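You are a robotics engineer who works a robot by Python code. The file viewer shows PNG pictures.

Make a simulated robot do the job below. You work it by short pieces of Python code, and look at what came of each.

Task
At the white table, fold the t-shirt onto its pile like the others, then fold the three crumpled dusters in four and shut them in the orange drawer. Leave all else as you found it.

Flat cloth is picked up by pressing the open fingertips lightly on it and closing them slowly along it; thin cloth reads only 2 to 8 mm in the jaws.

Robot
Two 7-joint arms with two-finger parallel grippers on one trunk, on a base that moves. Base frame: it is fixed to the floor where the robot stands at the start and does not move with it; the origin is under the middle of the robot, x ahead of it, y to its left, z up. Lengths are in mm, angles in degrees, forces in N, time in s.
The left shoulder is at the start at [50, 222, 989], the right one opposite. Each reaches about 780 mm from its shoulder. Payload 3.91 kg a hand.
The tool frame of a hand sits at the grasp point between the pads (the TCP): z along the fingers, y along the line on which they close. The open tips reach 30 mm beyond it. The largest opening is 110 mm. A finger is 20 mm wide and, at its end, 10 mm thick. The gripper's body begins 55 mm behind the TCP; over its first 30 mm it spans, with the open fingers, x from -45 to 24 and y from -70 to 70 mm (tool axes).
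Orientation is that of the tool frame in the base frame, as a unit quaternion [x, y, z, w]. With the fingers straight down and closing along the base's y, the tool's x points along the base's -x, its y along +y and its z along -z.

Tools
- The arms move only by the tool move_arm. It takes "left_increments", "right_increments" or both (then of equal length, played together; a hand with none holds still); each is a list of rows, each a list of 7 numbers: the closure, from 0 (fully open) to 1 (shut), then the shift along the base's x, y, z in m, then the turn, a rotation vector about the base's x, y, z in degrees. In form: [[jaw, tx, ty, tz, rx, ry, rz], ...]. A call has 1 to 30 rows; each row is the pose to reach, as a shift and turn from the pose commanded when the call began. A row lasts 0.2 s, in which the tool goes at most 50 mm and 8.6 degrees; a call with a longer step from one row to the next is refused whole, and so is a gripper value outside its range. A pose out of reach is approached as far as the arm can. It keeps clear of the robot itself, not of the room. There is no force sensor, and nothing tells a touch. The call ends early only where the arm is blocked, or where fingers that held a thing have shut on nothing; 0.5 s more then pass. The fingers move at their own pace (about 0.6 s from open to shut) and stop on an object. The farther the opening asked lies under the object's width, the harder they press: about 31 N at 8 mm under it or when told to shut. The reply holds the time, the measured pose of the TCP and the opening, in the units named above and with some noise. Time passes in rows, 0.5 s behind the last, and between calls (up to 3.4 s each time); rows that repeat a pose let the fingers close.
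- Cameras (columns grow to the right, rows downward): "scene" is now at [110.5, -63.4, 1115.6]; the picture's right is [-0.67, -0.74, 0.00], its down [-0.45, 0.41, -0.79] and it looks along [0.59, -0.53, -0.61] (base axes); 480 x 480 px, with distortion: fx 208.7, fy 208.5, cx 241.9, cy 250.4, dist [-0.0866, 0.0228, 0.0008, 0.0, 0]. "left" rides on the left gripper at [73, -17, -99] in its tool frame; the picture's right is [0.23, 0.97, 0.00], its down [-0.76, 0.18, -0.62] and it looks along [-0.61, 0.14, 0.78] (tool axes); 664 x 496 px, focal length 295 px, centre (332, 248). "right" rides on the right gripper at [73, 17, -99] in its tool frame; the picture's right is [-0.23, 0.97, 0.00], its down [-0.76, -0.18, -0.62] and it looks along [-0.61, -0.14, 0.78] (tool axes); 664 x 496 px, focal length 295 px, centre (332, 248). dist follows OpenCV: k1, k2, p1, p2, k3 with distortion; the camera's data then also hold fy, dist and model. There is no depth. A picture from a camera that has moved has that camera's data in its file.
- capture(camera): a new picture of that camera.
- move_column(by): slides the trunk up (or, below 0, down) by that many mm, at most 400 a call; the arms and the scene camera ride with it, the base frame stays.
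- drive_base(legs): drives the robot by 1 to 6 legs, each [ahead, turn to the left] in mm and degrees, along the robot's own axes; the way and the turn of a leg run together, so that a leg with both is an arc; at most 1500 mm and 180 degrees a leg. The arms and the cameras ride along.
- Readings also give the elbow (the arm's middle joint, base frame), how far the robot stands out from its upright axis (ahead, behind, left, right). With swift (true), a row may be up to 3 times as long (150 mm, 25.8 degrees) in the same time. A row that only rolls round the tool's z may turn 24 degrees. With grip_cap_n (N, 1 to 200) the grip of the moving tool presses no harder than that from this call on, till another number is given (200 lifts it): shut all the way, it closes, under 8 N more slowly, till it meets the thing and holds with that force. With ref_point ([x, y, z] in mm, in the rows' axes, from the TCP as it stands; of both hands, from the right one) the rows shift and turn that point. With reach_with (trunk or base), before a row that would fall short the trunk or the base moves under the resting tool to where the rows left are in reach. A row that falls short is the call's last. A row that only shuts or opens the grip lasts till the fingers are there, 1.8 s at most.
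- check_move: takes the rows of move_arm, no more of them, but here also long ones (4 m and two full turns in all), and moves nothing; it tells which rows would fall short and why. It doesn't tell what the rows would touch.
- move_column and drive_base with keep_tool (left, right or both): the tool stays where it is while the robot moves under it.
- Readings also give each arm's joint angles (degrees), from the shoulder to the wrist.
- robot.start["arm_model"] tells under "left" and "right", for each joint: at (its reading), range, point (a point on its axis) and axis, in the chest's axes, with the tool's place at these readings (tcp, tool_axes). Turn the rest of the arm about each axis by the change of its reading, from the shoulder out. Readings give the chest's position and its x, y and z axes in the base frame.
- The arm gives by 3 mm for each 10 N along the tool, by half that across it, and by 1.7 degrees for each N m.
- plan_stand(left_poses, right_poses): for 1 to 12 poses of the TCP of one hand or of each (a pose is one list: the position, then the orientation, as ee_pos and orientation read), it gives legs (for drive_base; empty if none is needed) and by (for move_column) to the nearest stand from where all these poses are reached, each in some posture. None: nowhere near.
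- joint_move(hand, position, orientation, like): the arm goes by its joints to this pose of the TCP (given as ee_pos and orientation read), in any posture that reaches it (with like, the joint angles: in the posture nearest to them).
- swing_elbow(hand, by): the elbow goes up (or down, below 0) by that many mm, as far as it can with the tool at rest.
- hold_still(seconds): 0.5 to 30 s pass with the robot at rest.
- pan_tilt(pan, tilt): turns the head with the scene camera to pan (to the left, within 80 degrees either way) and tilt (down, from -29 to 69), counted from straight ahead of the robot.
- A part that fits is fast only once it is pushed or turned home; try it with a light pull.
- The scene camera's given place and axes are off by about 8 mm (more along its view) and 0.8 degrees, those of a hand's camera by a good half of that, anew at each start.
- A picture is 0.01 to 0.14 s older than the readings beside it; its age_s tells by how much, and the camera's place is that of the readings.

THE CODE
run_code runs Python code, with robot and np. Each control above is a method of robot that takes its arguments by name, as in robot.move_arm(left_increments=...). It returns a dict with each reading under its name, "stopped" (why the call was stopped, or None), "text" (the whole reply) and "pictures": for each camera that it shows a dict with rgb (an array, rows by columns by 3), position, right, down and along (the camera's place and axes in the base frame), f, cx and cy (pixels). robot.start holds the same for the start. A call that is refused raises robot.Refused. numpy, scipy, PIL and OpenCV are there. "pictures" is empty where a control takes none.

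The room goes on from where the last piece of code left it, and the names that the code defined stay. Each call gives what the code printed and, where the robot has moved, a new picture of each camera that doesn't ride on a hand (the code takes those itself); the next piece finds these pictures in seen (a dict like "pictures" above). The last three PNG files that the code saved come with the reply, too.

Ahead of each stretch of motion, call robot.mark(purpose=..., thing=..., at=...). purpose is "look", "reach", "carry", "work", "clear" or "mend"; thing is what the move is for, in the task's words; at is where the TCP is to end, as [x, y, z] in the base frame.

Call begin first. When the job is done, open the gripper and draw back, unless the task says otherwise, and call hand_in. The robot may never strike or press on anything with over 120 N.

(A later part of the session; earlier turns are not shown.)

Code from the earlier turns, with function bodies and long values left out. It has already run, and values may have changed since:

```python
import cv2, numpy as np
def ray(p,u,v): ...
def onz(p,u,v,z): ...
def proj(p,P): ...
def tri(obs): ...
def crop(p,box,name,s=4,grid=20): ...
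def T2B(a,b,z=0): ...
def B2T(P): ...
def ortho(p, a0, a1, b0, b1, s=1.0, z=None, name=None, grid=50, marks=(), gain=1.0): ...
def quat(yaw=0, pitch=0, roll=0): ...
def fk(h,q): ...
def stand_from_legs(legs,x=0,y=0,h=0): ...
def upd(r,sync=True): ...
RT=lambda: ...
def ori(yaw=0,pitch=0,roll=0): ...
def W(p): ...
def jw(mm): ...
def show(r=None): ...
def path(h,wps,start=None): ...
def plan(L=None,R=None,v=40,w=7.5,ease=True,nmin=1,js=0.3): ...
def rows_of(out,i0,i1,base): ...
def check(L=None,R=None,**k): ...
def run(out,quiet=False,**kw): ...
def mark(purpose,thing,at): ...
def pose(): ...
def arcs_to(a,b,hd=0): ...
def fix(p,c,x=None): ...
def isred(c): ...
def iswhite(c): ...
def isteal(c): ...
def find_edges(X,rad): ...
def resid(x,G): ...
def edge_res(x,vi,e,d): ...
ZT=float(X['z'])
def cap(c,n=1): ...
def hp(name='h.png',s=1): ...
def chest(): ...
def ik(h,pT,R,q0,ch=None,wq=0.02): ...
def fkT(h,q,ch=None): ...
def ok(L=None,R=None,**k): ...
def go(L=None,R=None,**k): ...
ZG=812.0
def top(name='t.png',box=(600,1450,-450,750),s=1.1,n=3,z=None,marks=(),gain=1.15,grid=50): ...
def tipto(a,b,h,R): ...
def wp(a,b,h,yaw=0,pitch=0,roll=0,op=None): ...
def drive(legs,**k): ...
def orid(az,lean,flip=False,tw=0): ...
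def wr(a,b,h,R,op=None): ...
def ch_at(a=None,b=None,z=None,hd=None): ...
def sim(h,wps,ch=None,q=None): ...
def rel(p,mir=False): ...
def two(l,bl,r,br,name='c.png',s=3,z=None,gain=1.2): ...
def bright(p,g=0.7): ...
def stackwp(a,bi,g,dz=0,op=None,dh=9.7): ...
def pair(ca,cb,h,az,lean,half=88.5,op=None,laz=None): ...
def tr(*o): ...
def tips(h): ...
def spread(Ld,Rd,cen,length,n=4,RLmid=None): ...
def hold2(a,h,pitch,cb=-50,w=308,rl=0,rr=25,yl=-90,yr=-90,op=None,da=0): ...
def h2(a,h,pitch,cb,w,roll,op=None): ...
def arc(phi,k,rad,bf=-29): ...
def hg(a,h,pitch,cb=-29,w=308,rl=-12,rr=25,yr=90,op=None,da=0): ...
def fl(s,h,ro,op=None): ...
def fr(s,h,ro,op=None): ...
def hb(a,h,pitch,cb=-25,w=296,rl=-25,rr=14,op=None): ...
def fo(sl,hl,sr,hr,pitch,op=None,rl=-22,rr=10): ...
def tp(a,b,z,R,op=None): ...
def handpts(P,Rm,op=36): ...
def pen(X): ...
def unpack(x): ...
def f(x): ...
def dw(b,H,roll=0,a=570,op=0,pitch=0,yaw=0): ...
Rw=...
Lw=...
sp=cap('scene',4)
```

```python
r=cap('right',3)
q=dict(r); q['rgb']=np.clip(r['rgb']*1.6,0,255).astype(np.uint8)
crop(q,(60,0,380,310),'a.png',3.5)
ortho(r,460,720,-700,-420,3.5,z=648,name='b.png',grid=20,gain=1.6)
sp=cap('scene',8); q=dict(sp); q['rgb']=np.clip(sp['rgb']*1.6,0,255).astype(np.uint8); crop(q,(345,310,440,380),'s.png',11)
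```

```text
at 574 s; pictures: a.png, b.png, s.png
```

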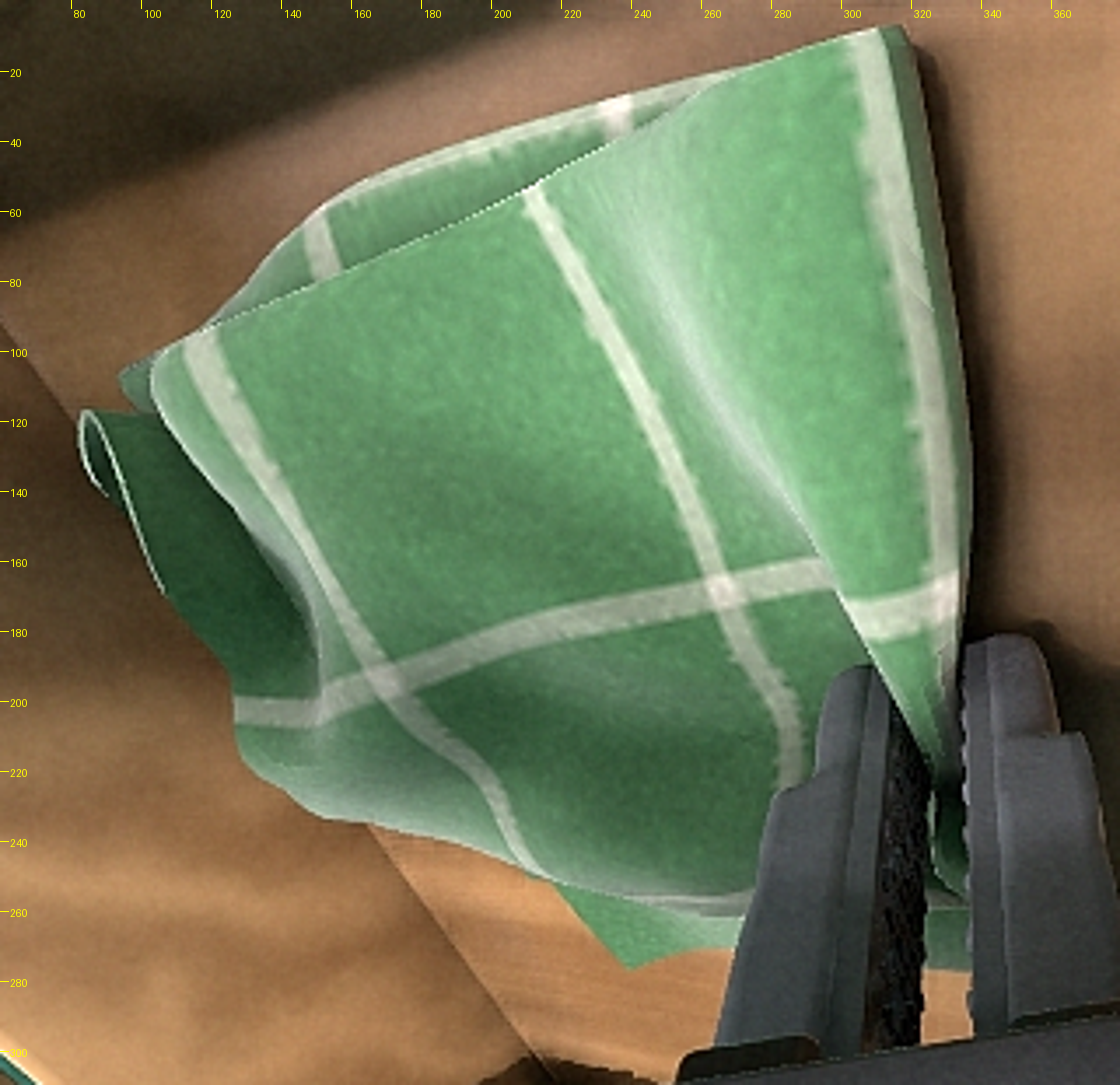

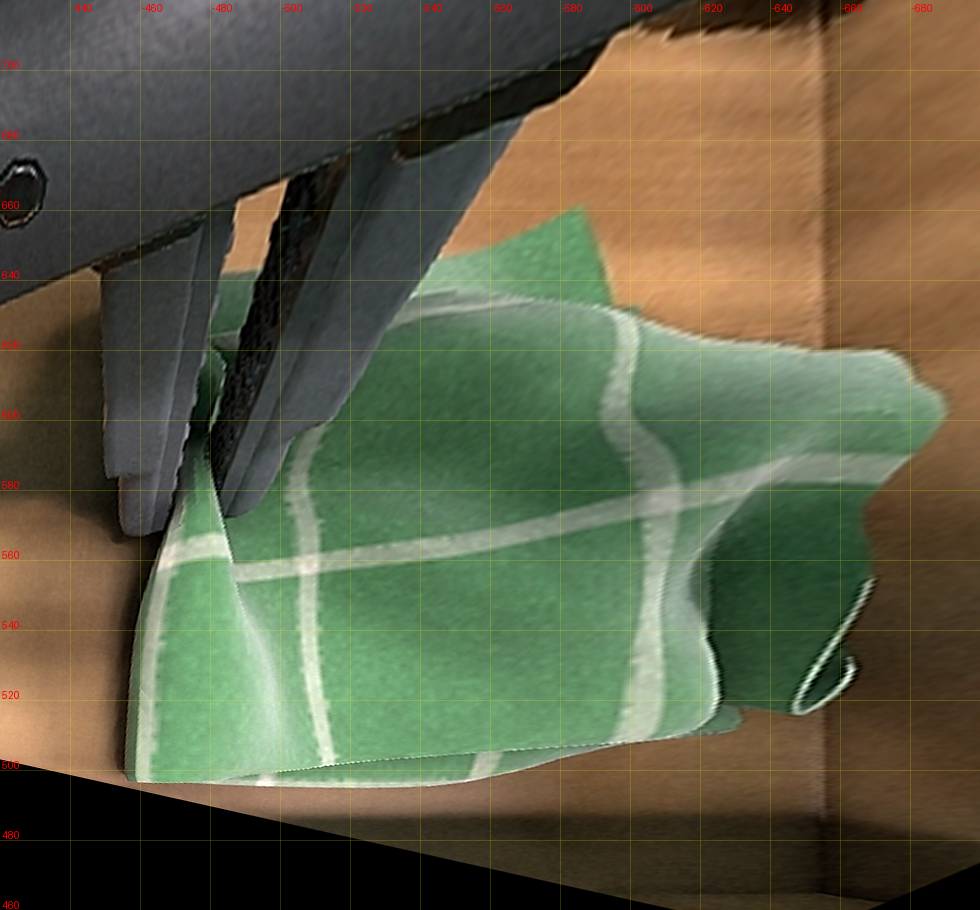

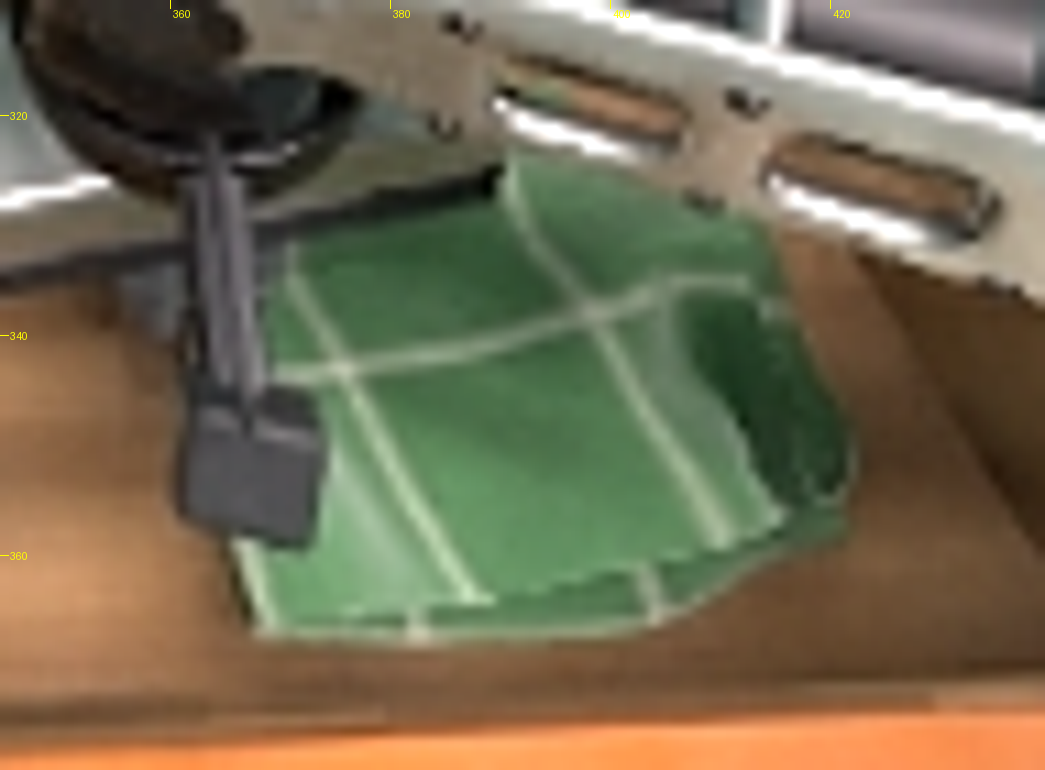

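```python
Rw=[dw(-476,60,-16,a=574),dw(-480,170,-6,a=576,yaw=15),wp(585,-440,140,45,5,0,0),wp(640,-380,195,70,12,0,0),wp(800,-315,195,90,20,0,0),wp(885,-305,186,90,22,0,0),
    wp(868,-305,152,90,22,0,0),wp(832,-305,118,90,22,0,0),wp(790,-305,78,90,22,0,0),wp(755,-305,40,90,22,0,0),wp(732,-305,13,90,22,0,0)]
sim('right',Rw)
p0=wp(585,-5,176,0,0,0,0)
Lw=[p0,wp(590,10,180,-10,0,0,0),wp(610,50,190,-35,3,0,0),wp(670,85,196,-65,10,0,0),wp(810,92,195,-90,20,0,0),wp(885,92,186,-90,22,0,0),
    wp(868,92,152,-90,22,0,0),wp(832,92,118,-90,22,0,0),wp(790,92,78,-90,22,0,0),wp(755,92,40,-90,22,0,0),wp(732,92,13,-90,22,0,0)]
sim('left',Lw)
kw=dict(v=[22,30,34,32,32,24,18,18,18,18,14])
try: ok(Lw,Rw,**kw); print('ok', len(plan(Lw,Rw,**kw)['right'][0]))
except Exception as e: print(e)
```

```text
right [ 574. -468.  733.] [ 45  63 -75 113  52 -87  52] err 0.0 elb [ 384. -615. 1001.] wr [ 574. -415.  915.]
right [ 576. -477.  844.] [ 54  75 -65 121  73 -90  29] err 0.0 elb [ 354. -640. 1056.] wr [ 576. -457. 1033.]
right [ 582. -440.  952.] [  66   74  -55  125   88 -100    3] err 0.0 elb [ 367. -639. 1075.] wr [ 566. -440. 1141.]
right [ 634. -380. 1006.] [  78   57  -57  119   84 -107  -13] err 0.0 elb [ 446. -600. 1078.] wr [ 594. -380. 1192.]
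right [ 790. -315. 1005.] [ 85  34 -68  85  69 -96 -44] err 0.0 elb [ 532. -508. 1090.] wr [ 725. -315. 1184.]
right [ 874. -305.  996.] [ 88  20 -70  57  65 -87 -57] err 0.0 elb [ 560. -445. 1101.] wr [ 803. -305. 1172.]
right [ 857. -305.  962.] [ 84  25 -71  66  64 -85 -53] err 0.0 elb [ 552. -465. 1080.] wr [ 786. -305. 1138.]
right [ 821. -305.  928.] [ 79  31 -72  79  62 -84 -45] err 0.0 elb [ 536. -494. 1058.] wr [ 750. -305. 1104.]
right [ 779. -305.  888.] [ 73  36 -73  92  59 -83 -38] err 0.0 elb [ 516. -519. 1036.] wr [ 708. -305. 1064.]
right [ 744. -305.  850.] [ 68  40 -75 100  55 -81 -32] err 0.0 elb [ 498. -535. 1018.] wr [ 673. -305. 1026.]
right [ 721. -305.  823.] [ 64  42 -77 104  51 -79 -29] err 0.0 elb [ 487. -543. 1006.] wr [ 650. -305.  999.]
left [585.  -5. 988.] [102  42 -88 120 102 -94  78] err 0.0 elb [ 509.  272. 1151.] wr [ 585.   -5. 1178.]
left [590.  10. 992.] [101  45 -87 119 102 -96  66] err 0.0 elb [ 500.  282. 1149.] wr [ 590.   10. 1182.]
left [ 608.   50. 1002.] [101  52 -85 119 100 -97  33] err 0.0 elb [ 476.  307. 1145.] wr [ 598.   50. 1192.]
left [ 665.   85. 1008.] [101  54 -86 111  92 -95  -8] err 0.0 elb [ 467.  316. 1141.] wr [ 632.   85. 1195.]
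left [ 800.   92. 1005.] [ 99  42 -89  84  83 -83 -47] err 0.0 elb [ 512.  271. 1142.] wr [ 735.   92. 1184.]
left [874.  92. 996.] [ 97  30 -89  60  82 -78 -59] err 0.0 elb [ 545.  218. 1137.] wr [ 802.   92. 1172.]
left [857.  92. 962.] [ 94  34 -90  68  80 -75 -54] err 0.0 elb [ 536.  237. 1122.] wr [ 785.   92. 1138.]
left [821.  92. 928.] [ 91  41 -92  81  76 -73 -47] err 0.0 elb [ 519.  265. 1109.] wr [ 749.   92. 1104.]
left [779.  92. 888.] [ 88  47 -94  93  71 -70 -39] err 0.0 elb [ 499.  289. 1094.] wr [ 707.   92. 1064.]
left [744.  92. 850.] [ 84  51 -96 102  65 -67 -32] err 0.0 elb [ 483.  304. 1079.] wr [ 673.   92. 1026.]
left [721.  92. 823.] [ 81  52 -98 106  60 -65 -28] err 0.0 elb [ 474.  310. 1069.] wr [650.  92. 999.]
ok 38
at 574 s; pictures: scene
```

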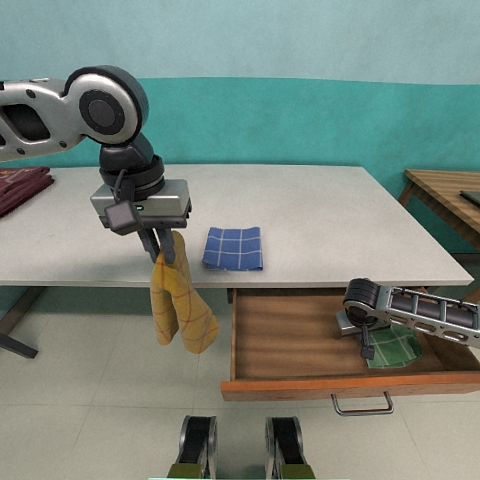

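```python
Rw[2]=wp(580,-445,160,45,5,0,0); Rw[3]=wp(635,-385,200,70,12,0,0)
Rw[5]=wp(895,-305,186,90,22,0,0); Lw[5]=wp(895,92,186,-90,22,0,0)
Rw[6]=wp(868,-305,155,90,22,0,0); Lw[6]=wp(868,92,155,-90,22,0,0)
mark('mend','green and yellow dusters',[721,-305,823])
go(Lw,Rw,**kw)
l,r=hp()
sp=top(box=(640,980,-500,300),s=1.6,n=4)
```

```text
left T [720.6  92.6 823.1] err [-0.2  0.6  0.3] z [ 0.37 -0.   -0.93] y [ 0.93 -0.    0.37] w 8.2 q [79, 53, -96, 106, 60, -66, -29] elb [ 473.  311. 1065.]
right T [ 720.9 -305.2  823.2] err [ 0.1 -0.2  0.4] z [ 0.38  0.   -0.92] y [-0.92  0.   -0.38] w 3.5 q [65, 42, -78, 104, 52, -78, -28] elb [ 487. -544. 1009.]
chest [ 227.1 -134.  1104.6] hd -0.4 t 582.9 stopped None
at 583 s; pictures: scene, h.png, t.png
```

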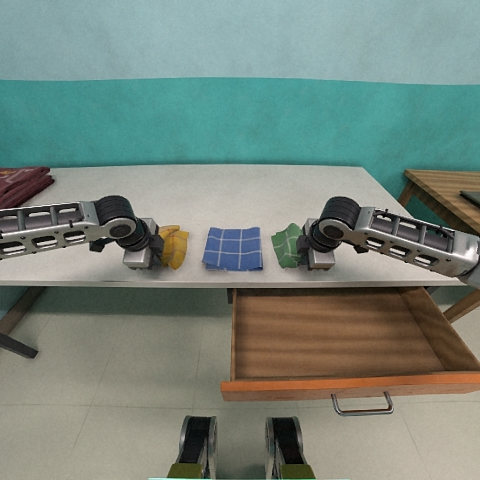

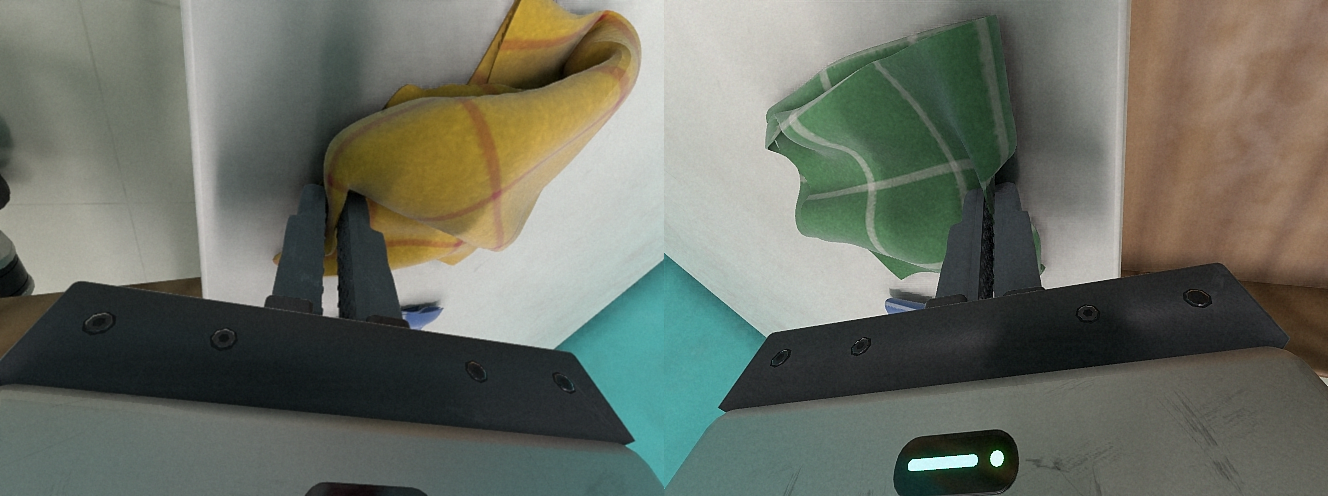

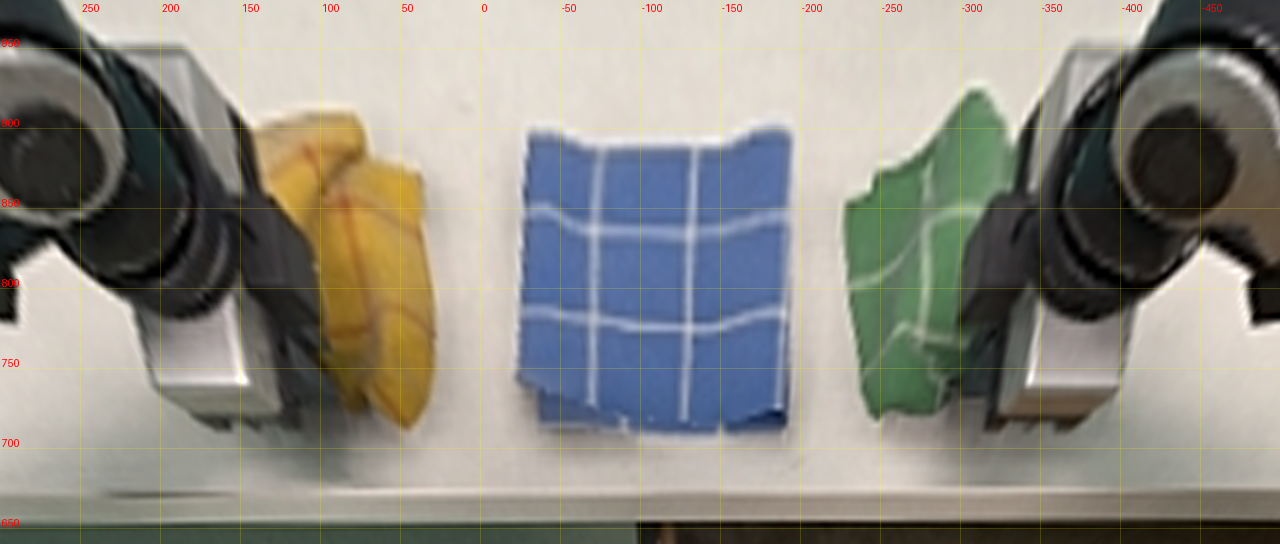

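```python
mark('clear','green and yellow dusters',[735,-330,ZG+70])
go([wp(724,92,19,-90,20,0,30),wp(726,95,45,-90,12,0,38),wp(740,105,85,-90,4,0,38)],[wp(724,-305,19,90,20,0,30),wp(726,-310,45,90,12,0,38),wp(735,-345,75,90,4,0,38)],v=[10,18,25],js=0.15,ease=False)
l,r=hp()
sp=top(box=(640,980,-500,300),s=1.6,n=4)
```

```text
left T [738.4 104.8 898.1] err [ 0.4 -0.2  1.2] z [ 0.07  0.   -1.  ] y [ 1.   -0.    0.07] w 38.2 q [88, 46, -90, 89, 86, -85, -47] elb [ 501.  287. 1096.]
right T [ 732.7 -345.7  887.1] err [-0.3 -0.7  0.2] z [ 0.07  0.01 -1.  ] y [-1.   -0.   -0.07] w 37.4 q [74, 41, -72, 89, 75, -94, -45] elb [ 505. -538. 1045.]
chest [ 227.3 -133.9 1104.5] hd -0.4 t 584.5 stopped None
at 584 s; pictures: scene, h.png, t.png
```

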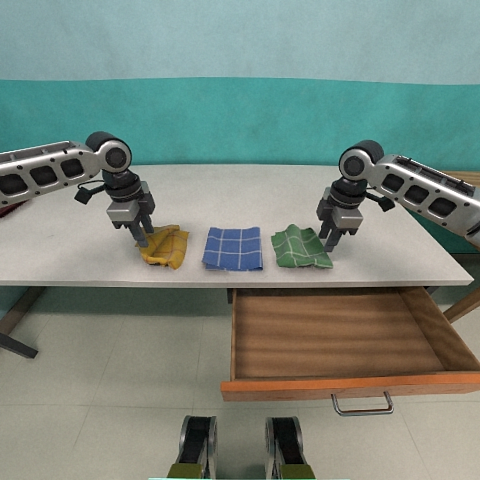

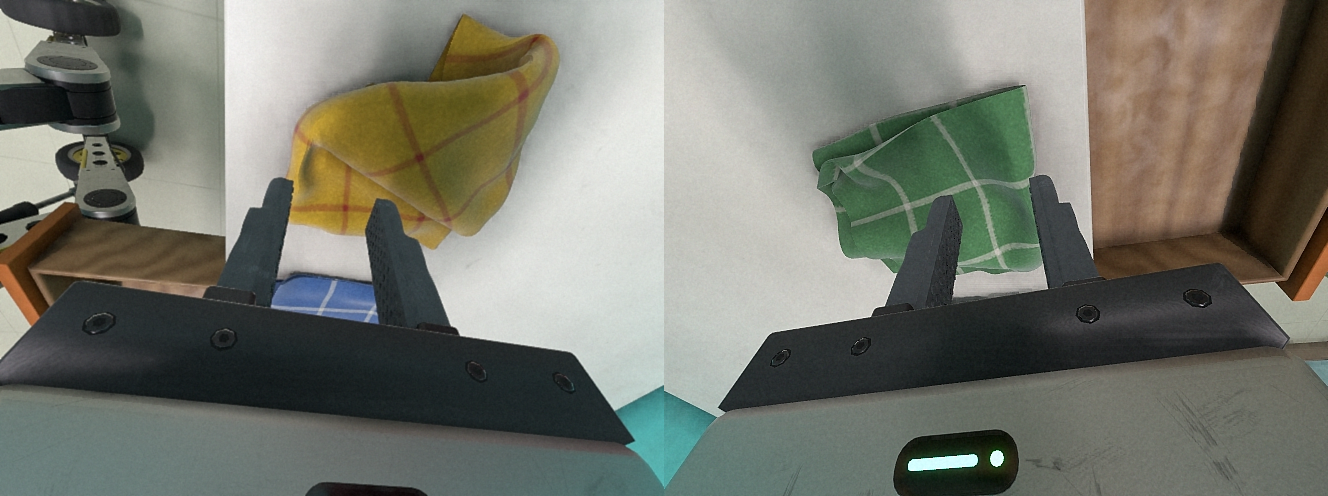

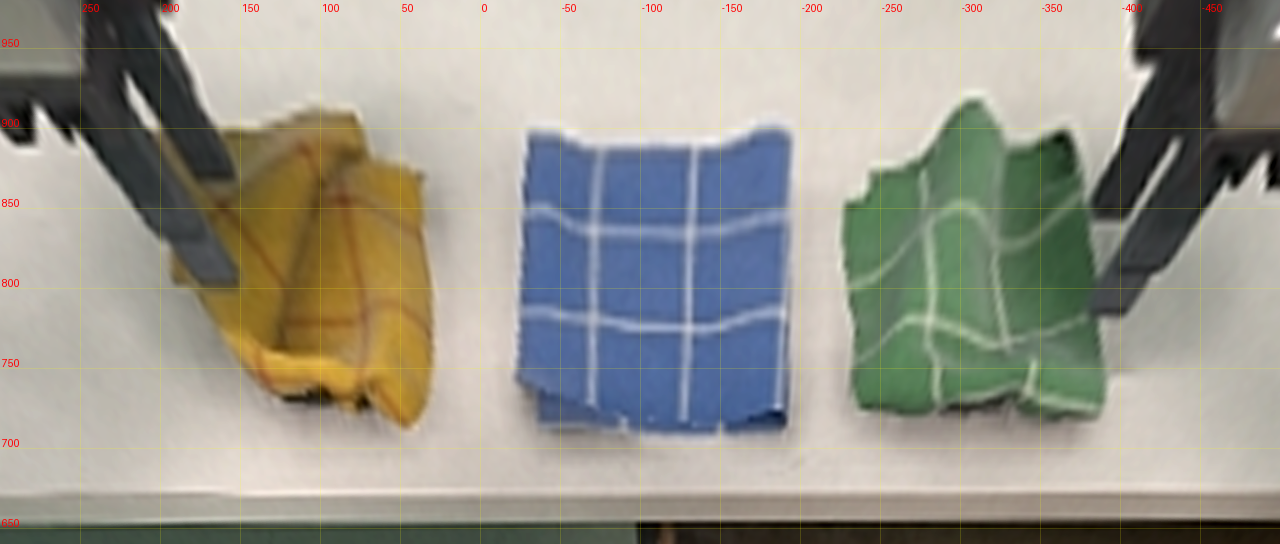

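```python
LYm=cap('left',3); crop(LYm,(260,0,580,270),'a.png',4)
mark('reach','green duster',[735,-250,ZG+45])
Lw=[wp(738,-100,70,-90,4,-3,38),wp(735,-246,42,-90,5,-5,38)]
Rw=[wp(735,-362,60,90,4,0,38),wp(735,-376,42,90,4,0,38)]
sim('left',Lw+[wp(735,-250,-1,-90,5,-5,38)])
go(Lw,Rw,v=40)
l=cap('left',2); r=cap('right',2)
two(l,(670,920,-420,-190),r,(670,920,-420,-190),s=3,z=ZT+6)
```

```text
left [736. -98. 882.] [ 86  17 -90  79  84 -83 -28] err 0.0 elb [ 569.  156. 1083.] wr [ 723.  -88. 1071.]
left [ 732. -243.  854.] [ 83  -9 -91  53  82 -79 -27] err 0.0 elb [ 567.   19. 1067.] wr [ 716. -227. 1042.]
left [ 732. -247.  811.] [ 78 -11 -93  48  80 -75 -29] err 0.0 elb [ 560.    8. 1045.] wr [ 716. -231.  999.]
left T [ 732.  -243.7  854.4] err [-0.4 -0.3  0.6] z [ 0.08 -0.08 -0.99] y [ 1.   -0.    0.08] w 38.2 q [83, -9, -92, 53, 83, -78, -27] elb [ 567.   18. 1070.]
right T [ 733.2 -376.5  853.6] err [ 0.3 -0.5 -0.3] z [ 0.07 -0.   -1.  ] y [-1.   -0.   -0.07] w 37.4 q [71, 44, -74, 88, 74, -90, -49] elb [ 491. -551. 1035.]
chest [ 227.3 -134.1 1104.2] hd -0.4 t 586.8 stopped None
at 587 s; pictures: scene, a.png, b.png, c.png
```

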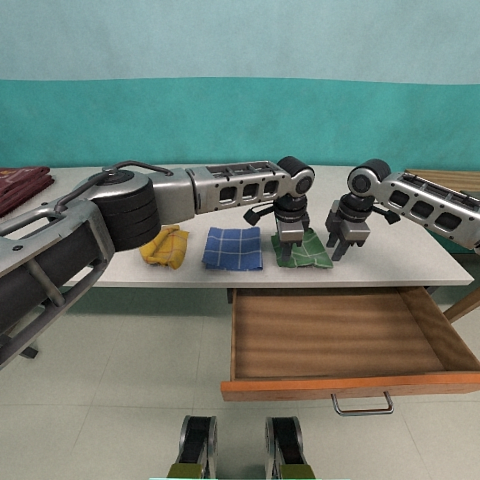

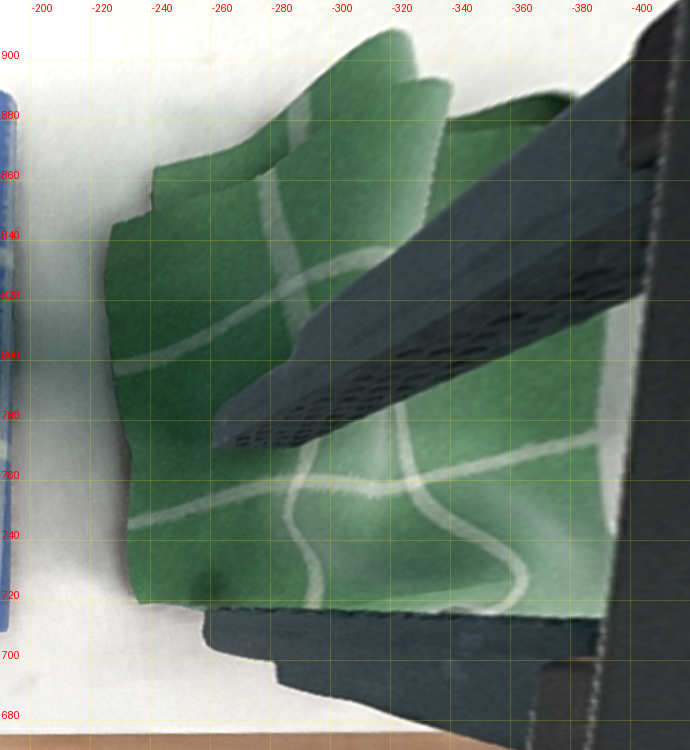

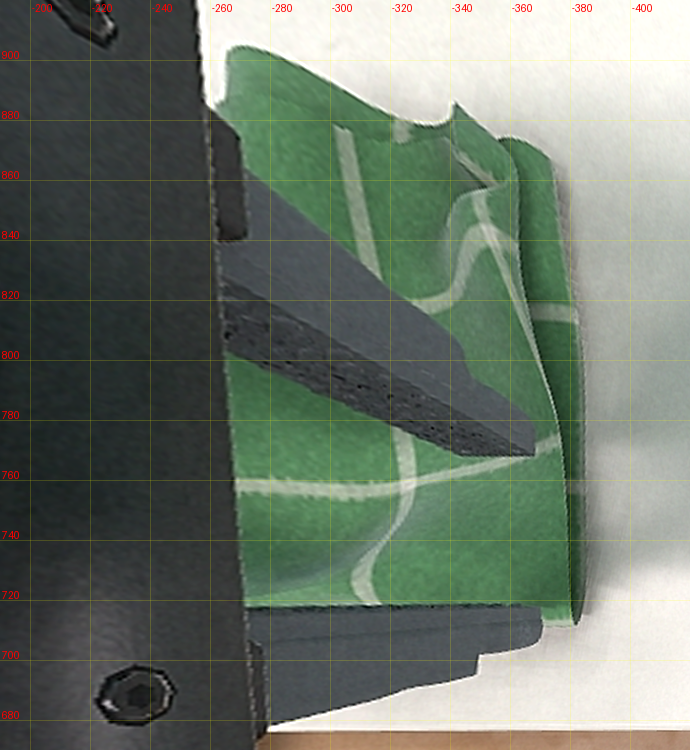

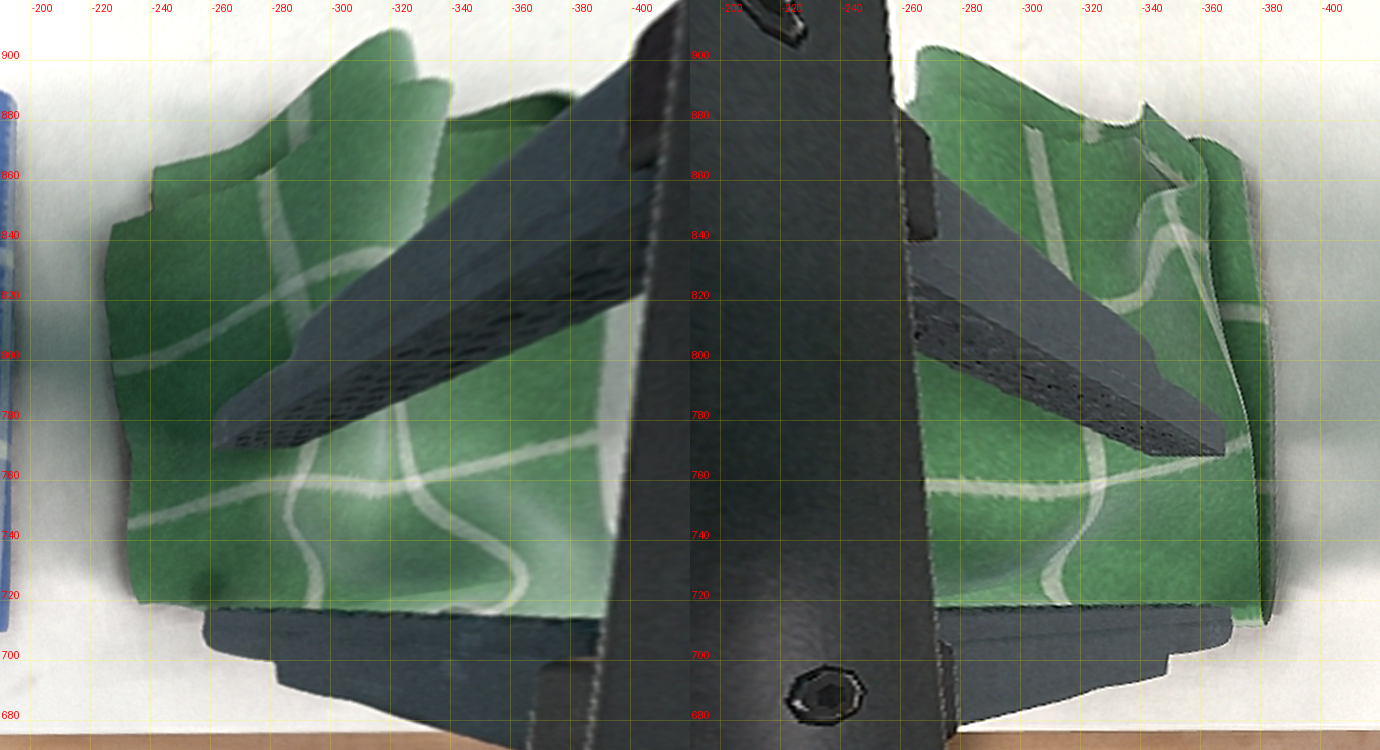

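```python
mark('mend','green duster',[731,-252,ZG-1])
go([wp(731,-252,20,-90,4,-5,38),wp(731,-252,-1.3,-90,4,-5,38)],[wp(724,-370,20,90,3.5,0,38),wp(724,-370,-1.3,90,3.5,0,38)],v=[20,10],ease=False,quiet=True)
go([wp(740.5,-252,-1.2,-90,4.5,-5,19),wp(747,-252,-0.8,-90,5,-5,6),wp(747,-252,-0.5,-90,5,-5,0)],[wp(733.5,-370,-1.2,90,4,0,19),wp(740,-370,-0.8,90,5,0,6),wp(740,-370,-0.5,90,5,0,0)],js=0.05,ease=False)
l,r=hp()
```

```text
left T [ 743.8 -250.4  815.4] err [-0.6 -1.   4.1] z [ 0.08 -0.09 -0.99] y [ 1.   -0.    0.08] w 8.2 q [79, -14, -93, 42, 81, -75, -33] elb [ 556.   -5. 1047.]
right T [ 737.3 -370.2  812.3] err [-0.1 -0.2  0.9] z [ 0.09  0.   -1.  ] y [-1.   -0.   -0.09] w 11.3 q [67, 42, -75, 85, 70, -84, -49] elb [ 491. -543. 1017.]
chest [ 226.3 -133.8 1104.2] hd -0.4 t 594.8 stopped None
at 595 s; pictures: scene, h.png
```

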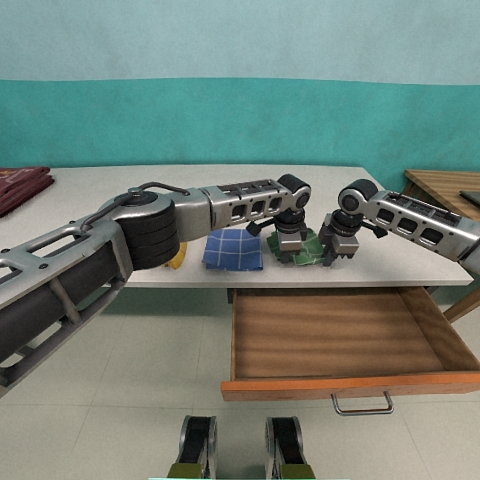

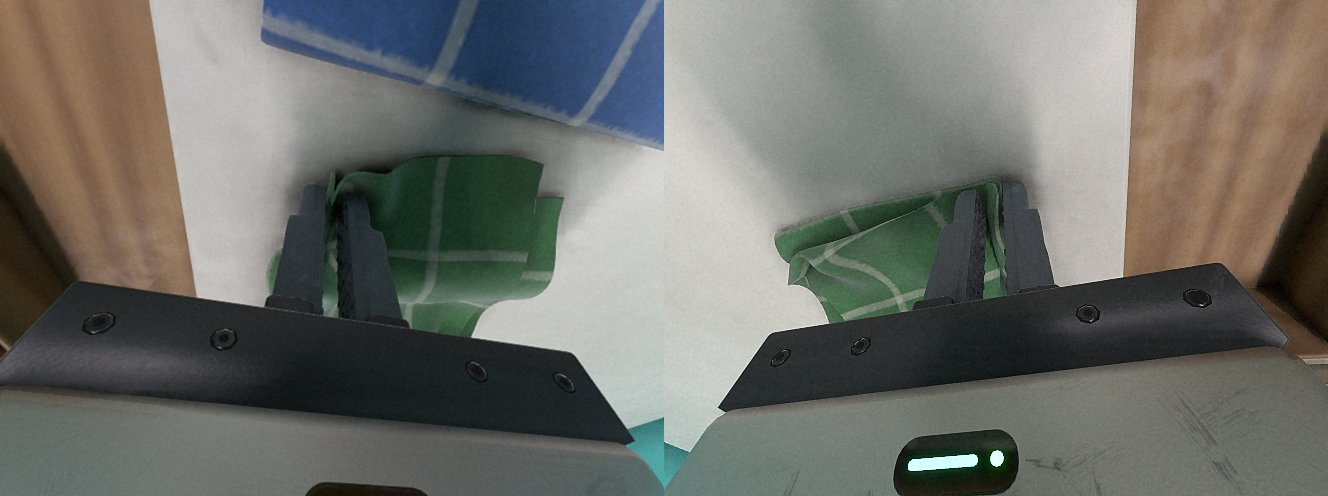

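```python
mark('mend','green duster',[805,-250,ZG+175])
Lw=[wp(750,-252,20,-90,5,-5,0),wp(775,-250,90,-90,10,-6,0),wp(805,-248,178,-90,16,-7,0)]
Rw=[wp(746,-374,20,90,5,0,0),wp(775,-382,90,90,10,0,0),wp(805,-383,178,90,16,0,0)]
sim('left',Lw)
go(Lw,Rw,v=[12,22,24])
l,r=hp()
sp=cap('scene',6); crop(sp,(230,150,400,300),'s.png',6)
```

```text
left [ 747. -249.  832.] [ 80 -14 -92  42  82 -76 -33] err 0.0 elb [ 557.   -5. 1056.] wr [ 731. -233. 1020.]
left [ 770. -247.  901.] [ 88 -12 -89  45  82 -79 -33] err 0.0 elb [ 564.    4. 1092.] wr [ 737. -227. 1087.]
left [ 797. -244.  989.] [ 96 -13 -86  40  83 -81 -37] err 0.0 elb [ 561.   -1. 1137.] wr [ 745. -221. 1170.]
left T [ 796.1 -245.4  990.1] err [-0.7 -1.1  1.5] z [ 0.27 -0.13 -0.96] y [ 0.96 -0.01  0.27] w 3.5 q [96, -13, -85, 40, 83, -82, -37] elb [ 562.   -2. 1137.]
right T [ 796.8 -382.3  989.2] err [0.1 0.7 0.4] z [ 0.27  0.   -0.96] y [-0.96 -0.   -0.27] w 5.5 q [85, 40, -68, 80, 73, -94, -55] elb [ 514. -535. 1090.]
chest [ 227.2 -134.1 1104.2] hd -0.4 t 597.5 stopped None
at 599 s; pictures: scene, h.png, s.png
```

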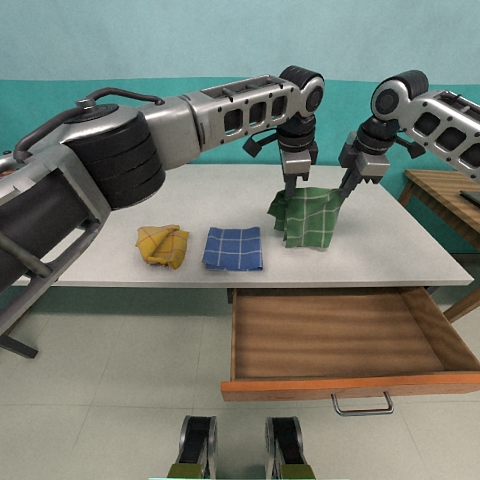

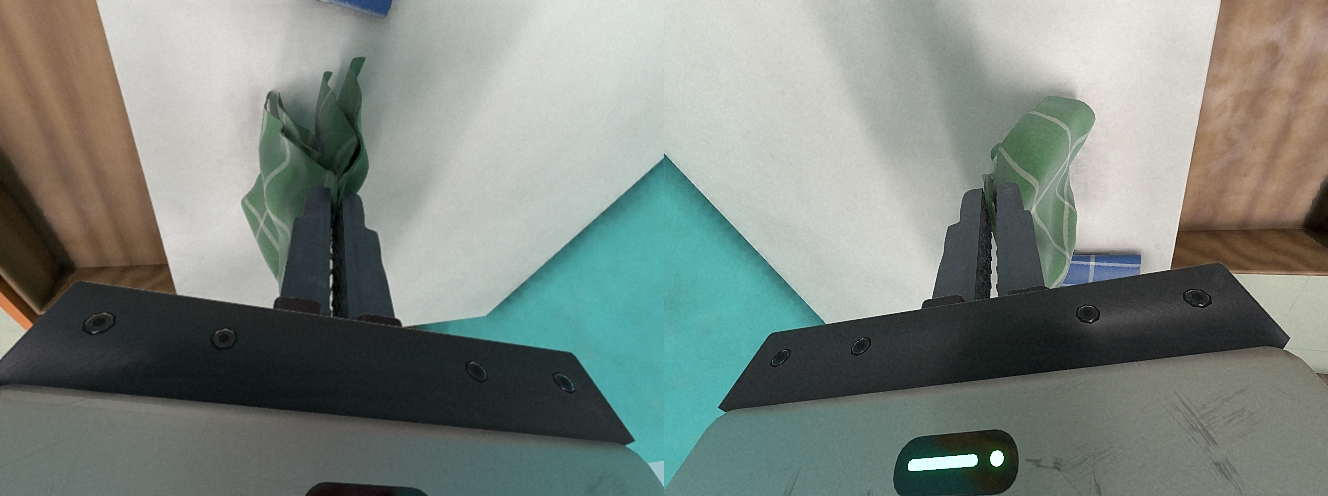

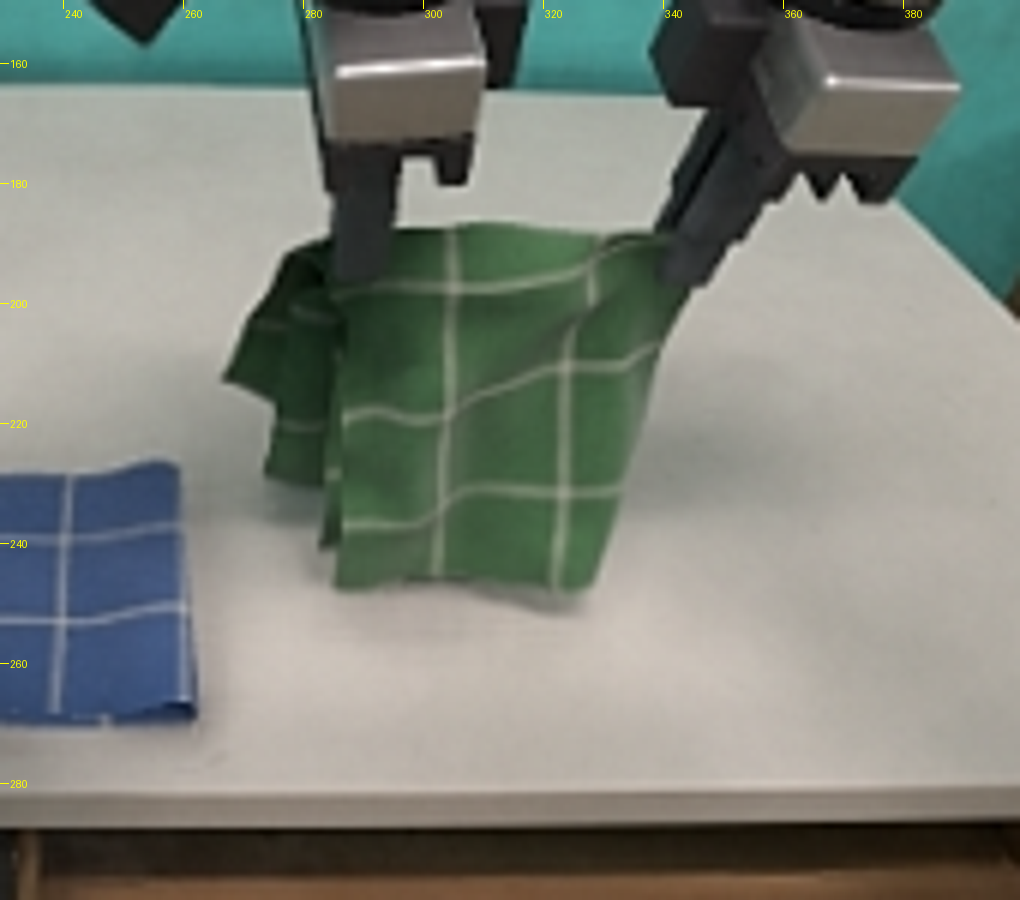

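```python
l=cap('left',3); r=cap('right',3)
def br(p,g):
    q=dict(p); q['rgb']=np.clip(p['rgb'].astype(float)*g,0,255).astype(np.uint8); return q
crop(br(l,1.6),(220,40,420,300),'a.png',4.5); crop(br(r,1.4),(280,70,460,300),'b.png',4.5)
sp=cap('scene',10); crop(br(sp,1.6),(255,175,355,260),'s.png',11)
```

```text
at 599 s; pictures: a.png, b.png, s.png
```

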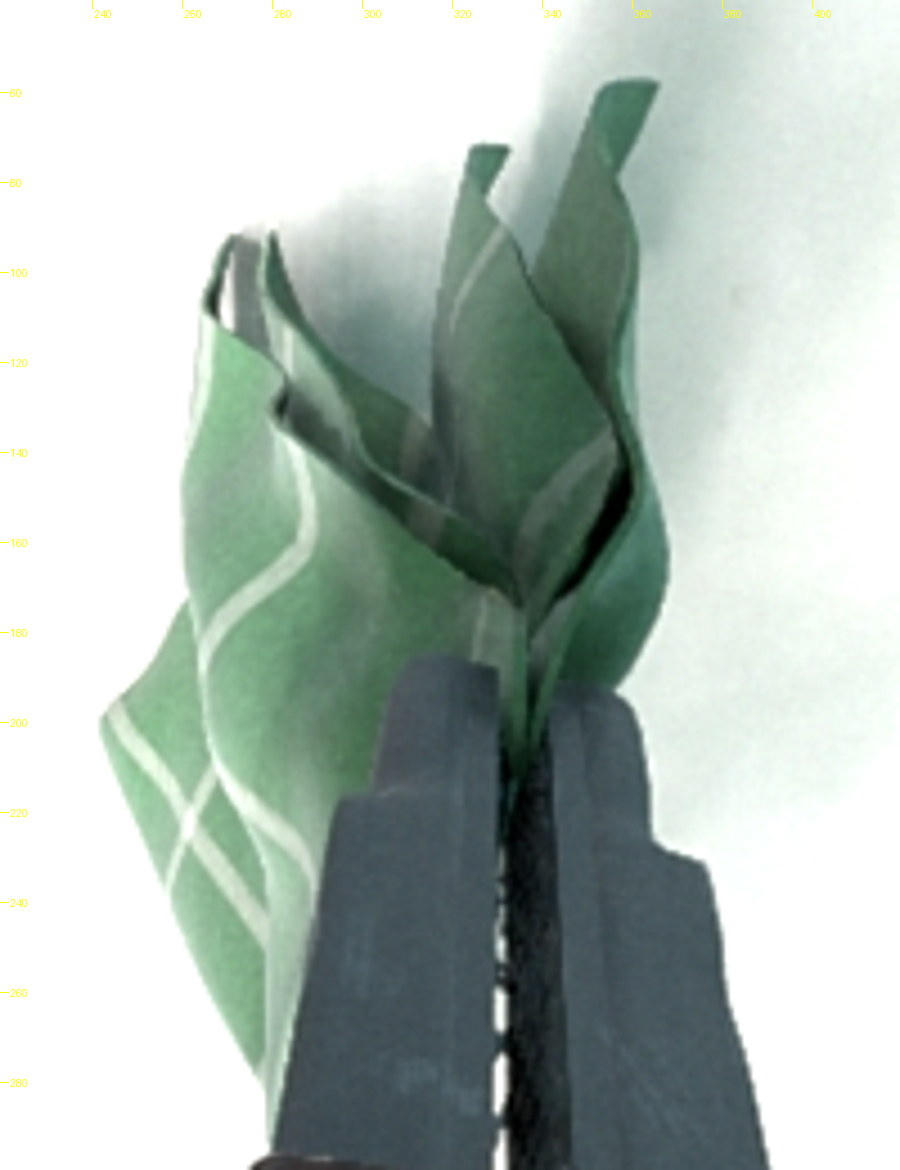

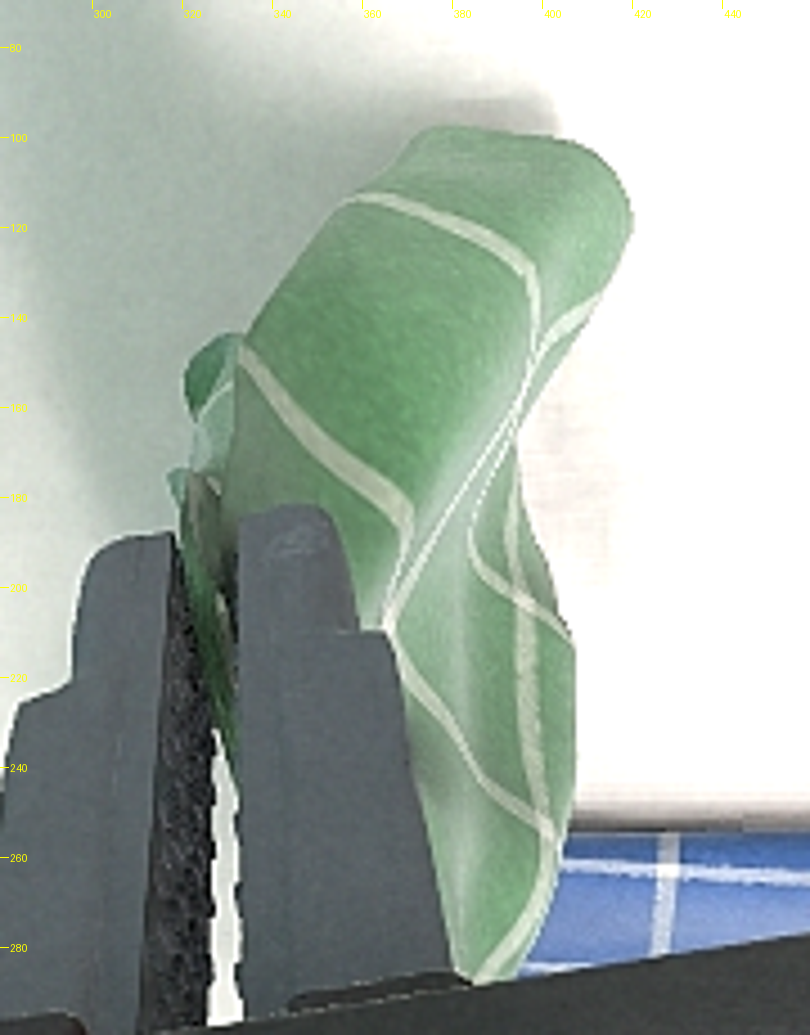

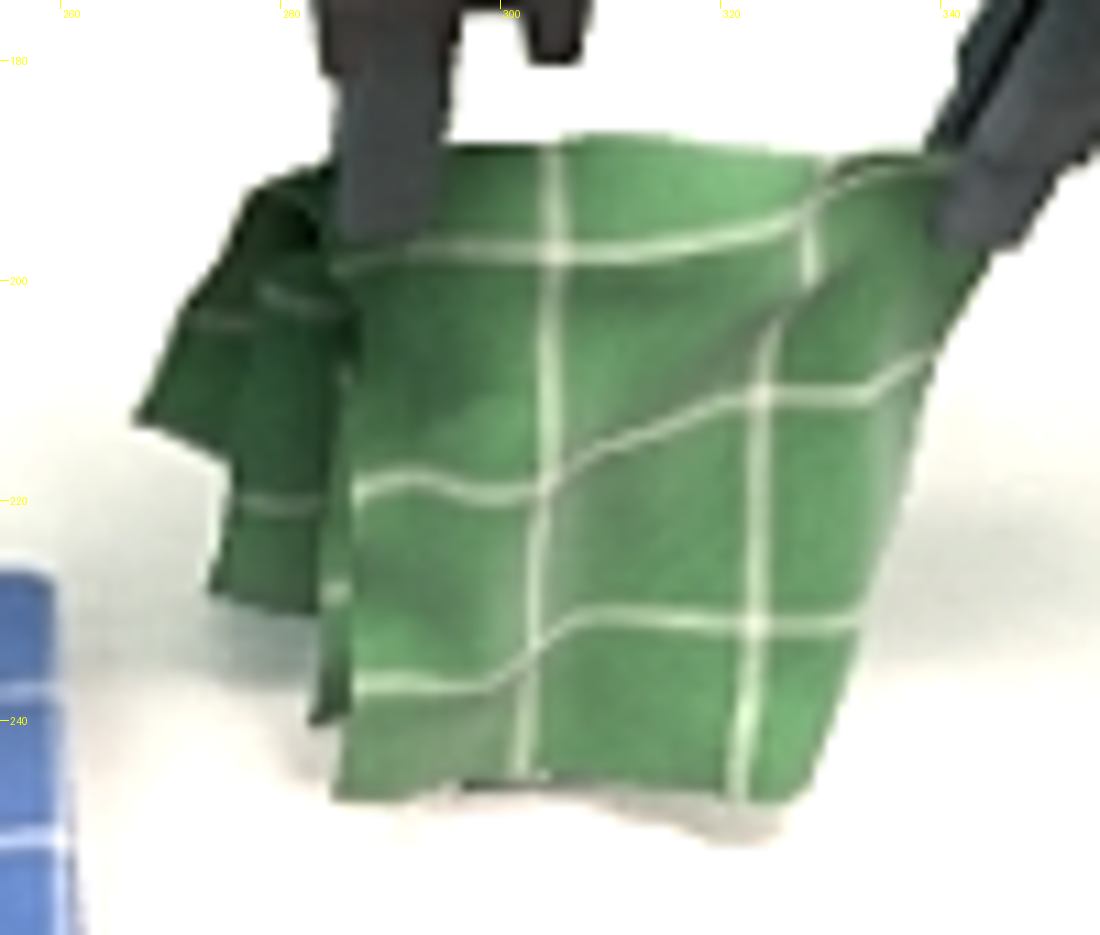

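```python
for a_,b_ in [((271,92),(285,247.5)),((280,91),(282.5,240.5)),((332,72),(273.5,228.5)),((365,58),(266.5,213))]:
    tr((l,*a_),(sp,*b_))
tr((r,410,104),(sp,326,247)); tr((r,372,99),(sp,328.5,245))
print(tips('left'),tips('right'))
```

```text
[ 794. -264.    4.] [[-0.0, 0.2], [-0.1, 0.0]]
[ 798. -254.   28.] [[-0.0, 0.4], [-0.1, 0.0]]
[ 834. -230.   44.] [[-0.1, 0.9], [-0.2, 0.1]]
[ 835. -204.   98.] [[-0.2, 1.0], [-0.2, 0.0]]
[ 778. -380.   22.] [[-0.9, 1.3], [0.3, 0.3]]
[ 806. -393.   11.] [[5.0, -7.3], [-1.8, -1.6]]
[ 805. -248.  178.] [ 805. -383.  178.]
at 599 s; pictures: none, as the robot has not moved
```

```python
crop(br(LYm,1.35),(260,0,580,270),'a.png',4)
sp=cap('scene',10); crop(br(sp,1.3),(125,215,200,275),'s.png',14)
ortho(LYm,690,930,0,240,4,z=ZT+10,name='b.png',grid=20,gain=1.3)
```

```text
at 599 s; pictures: a.png, s.png, b.png
```

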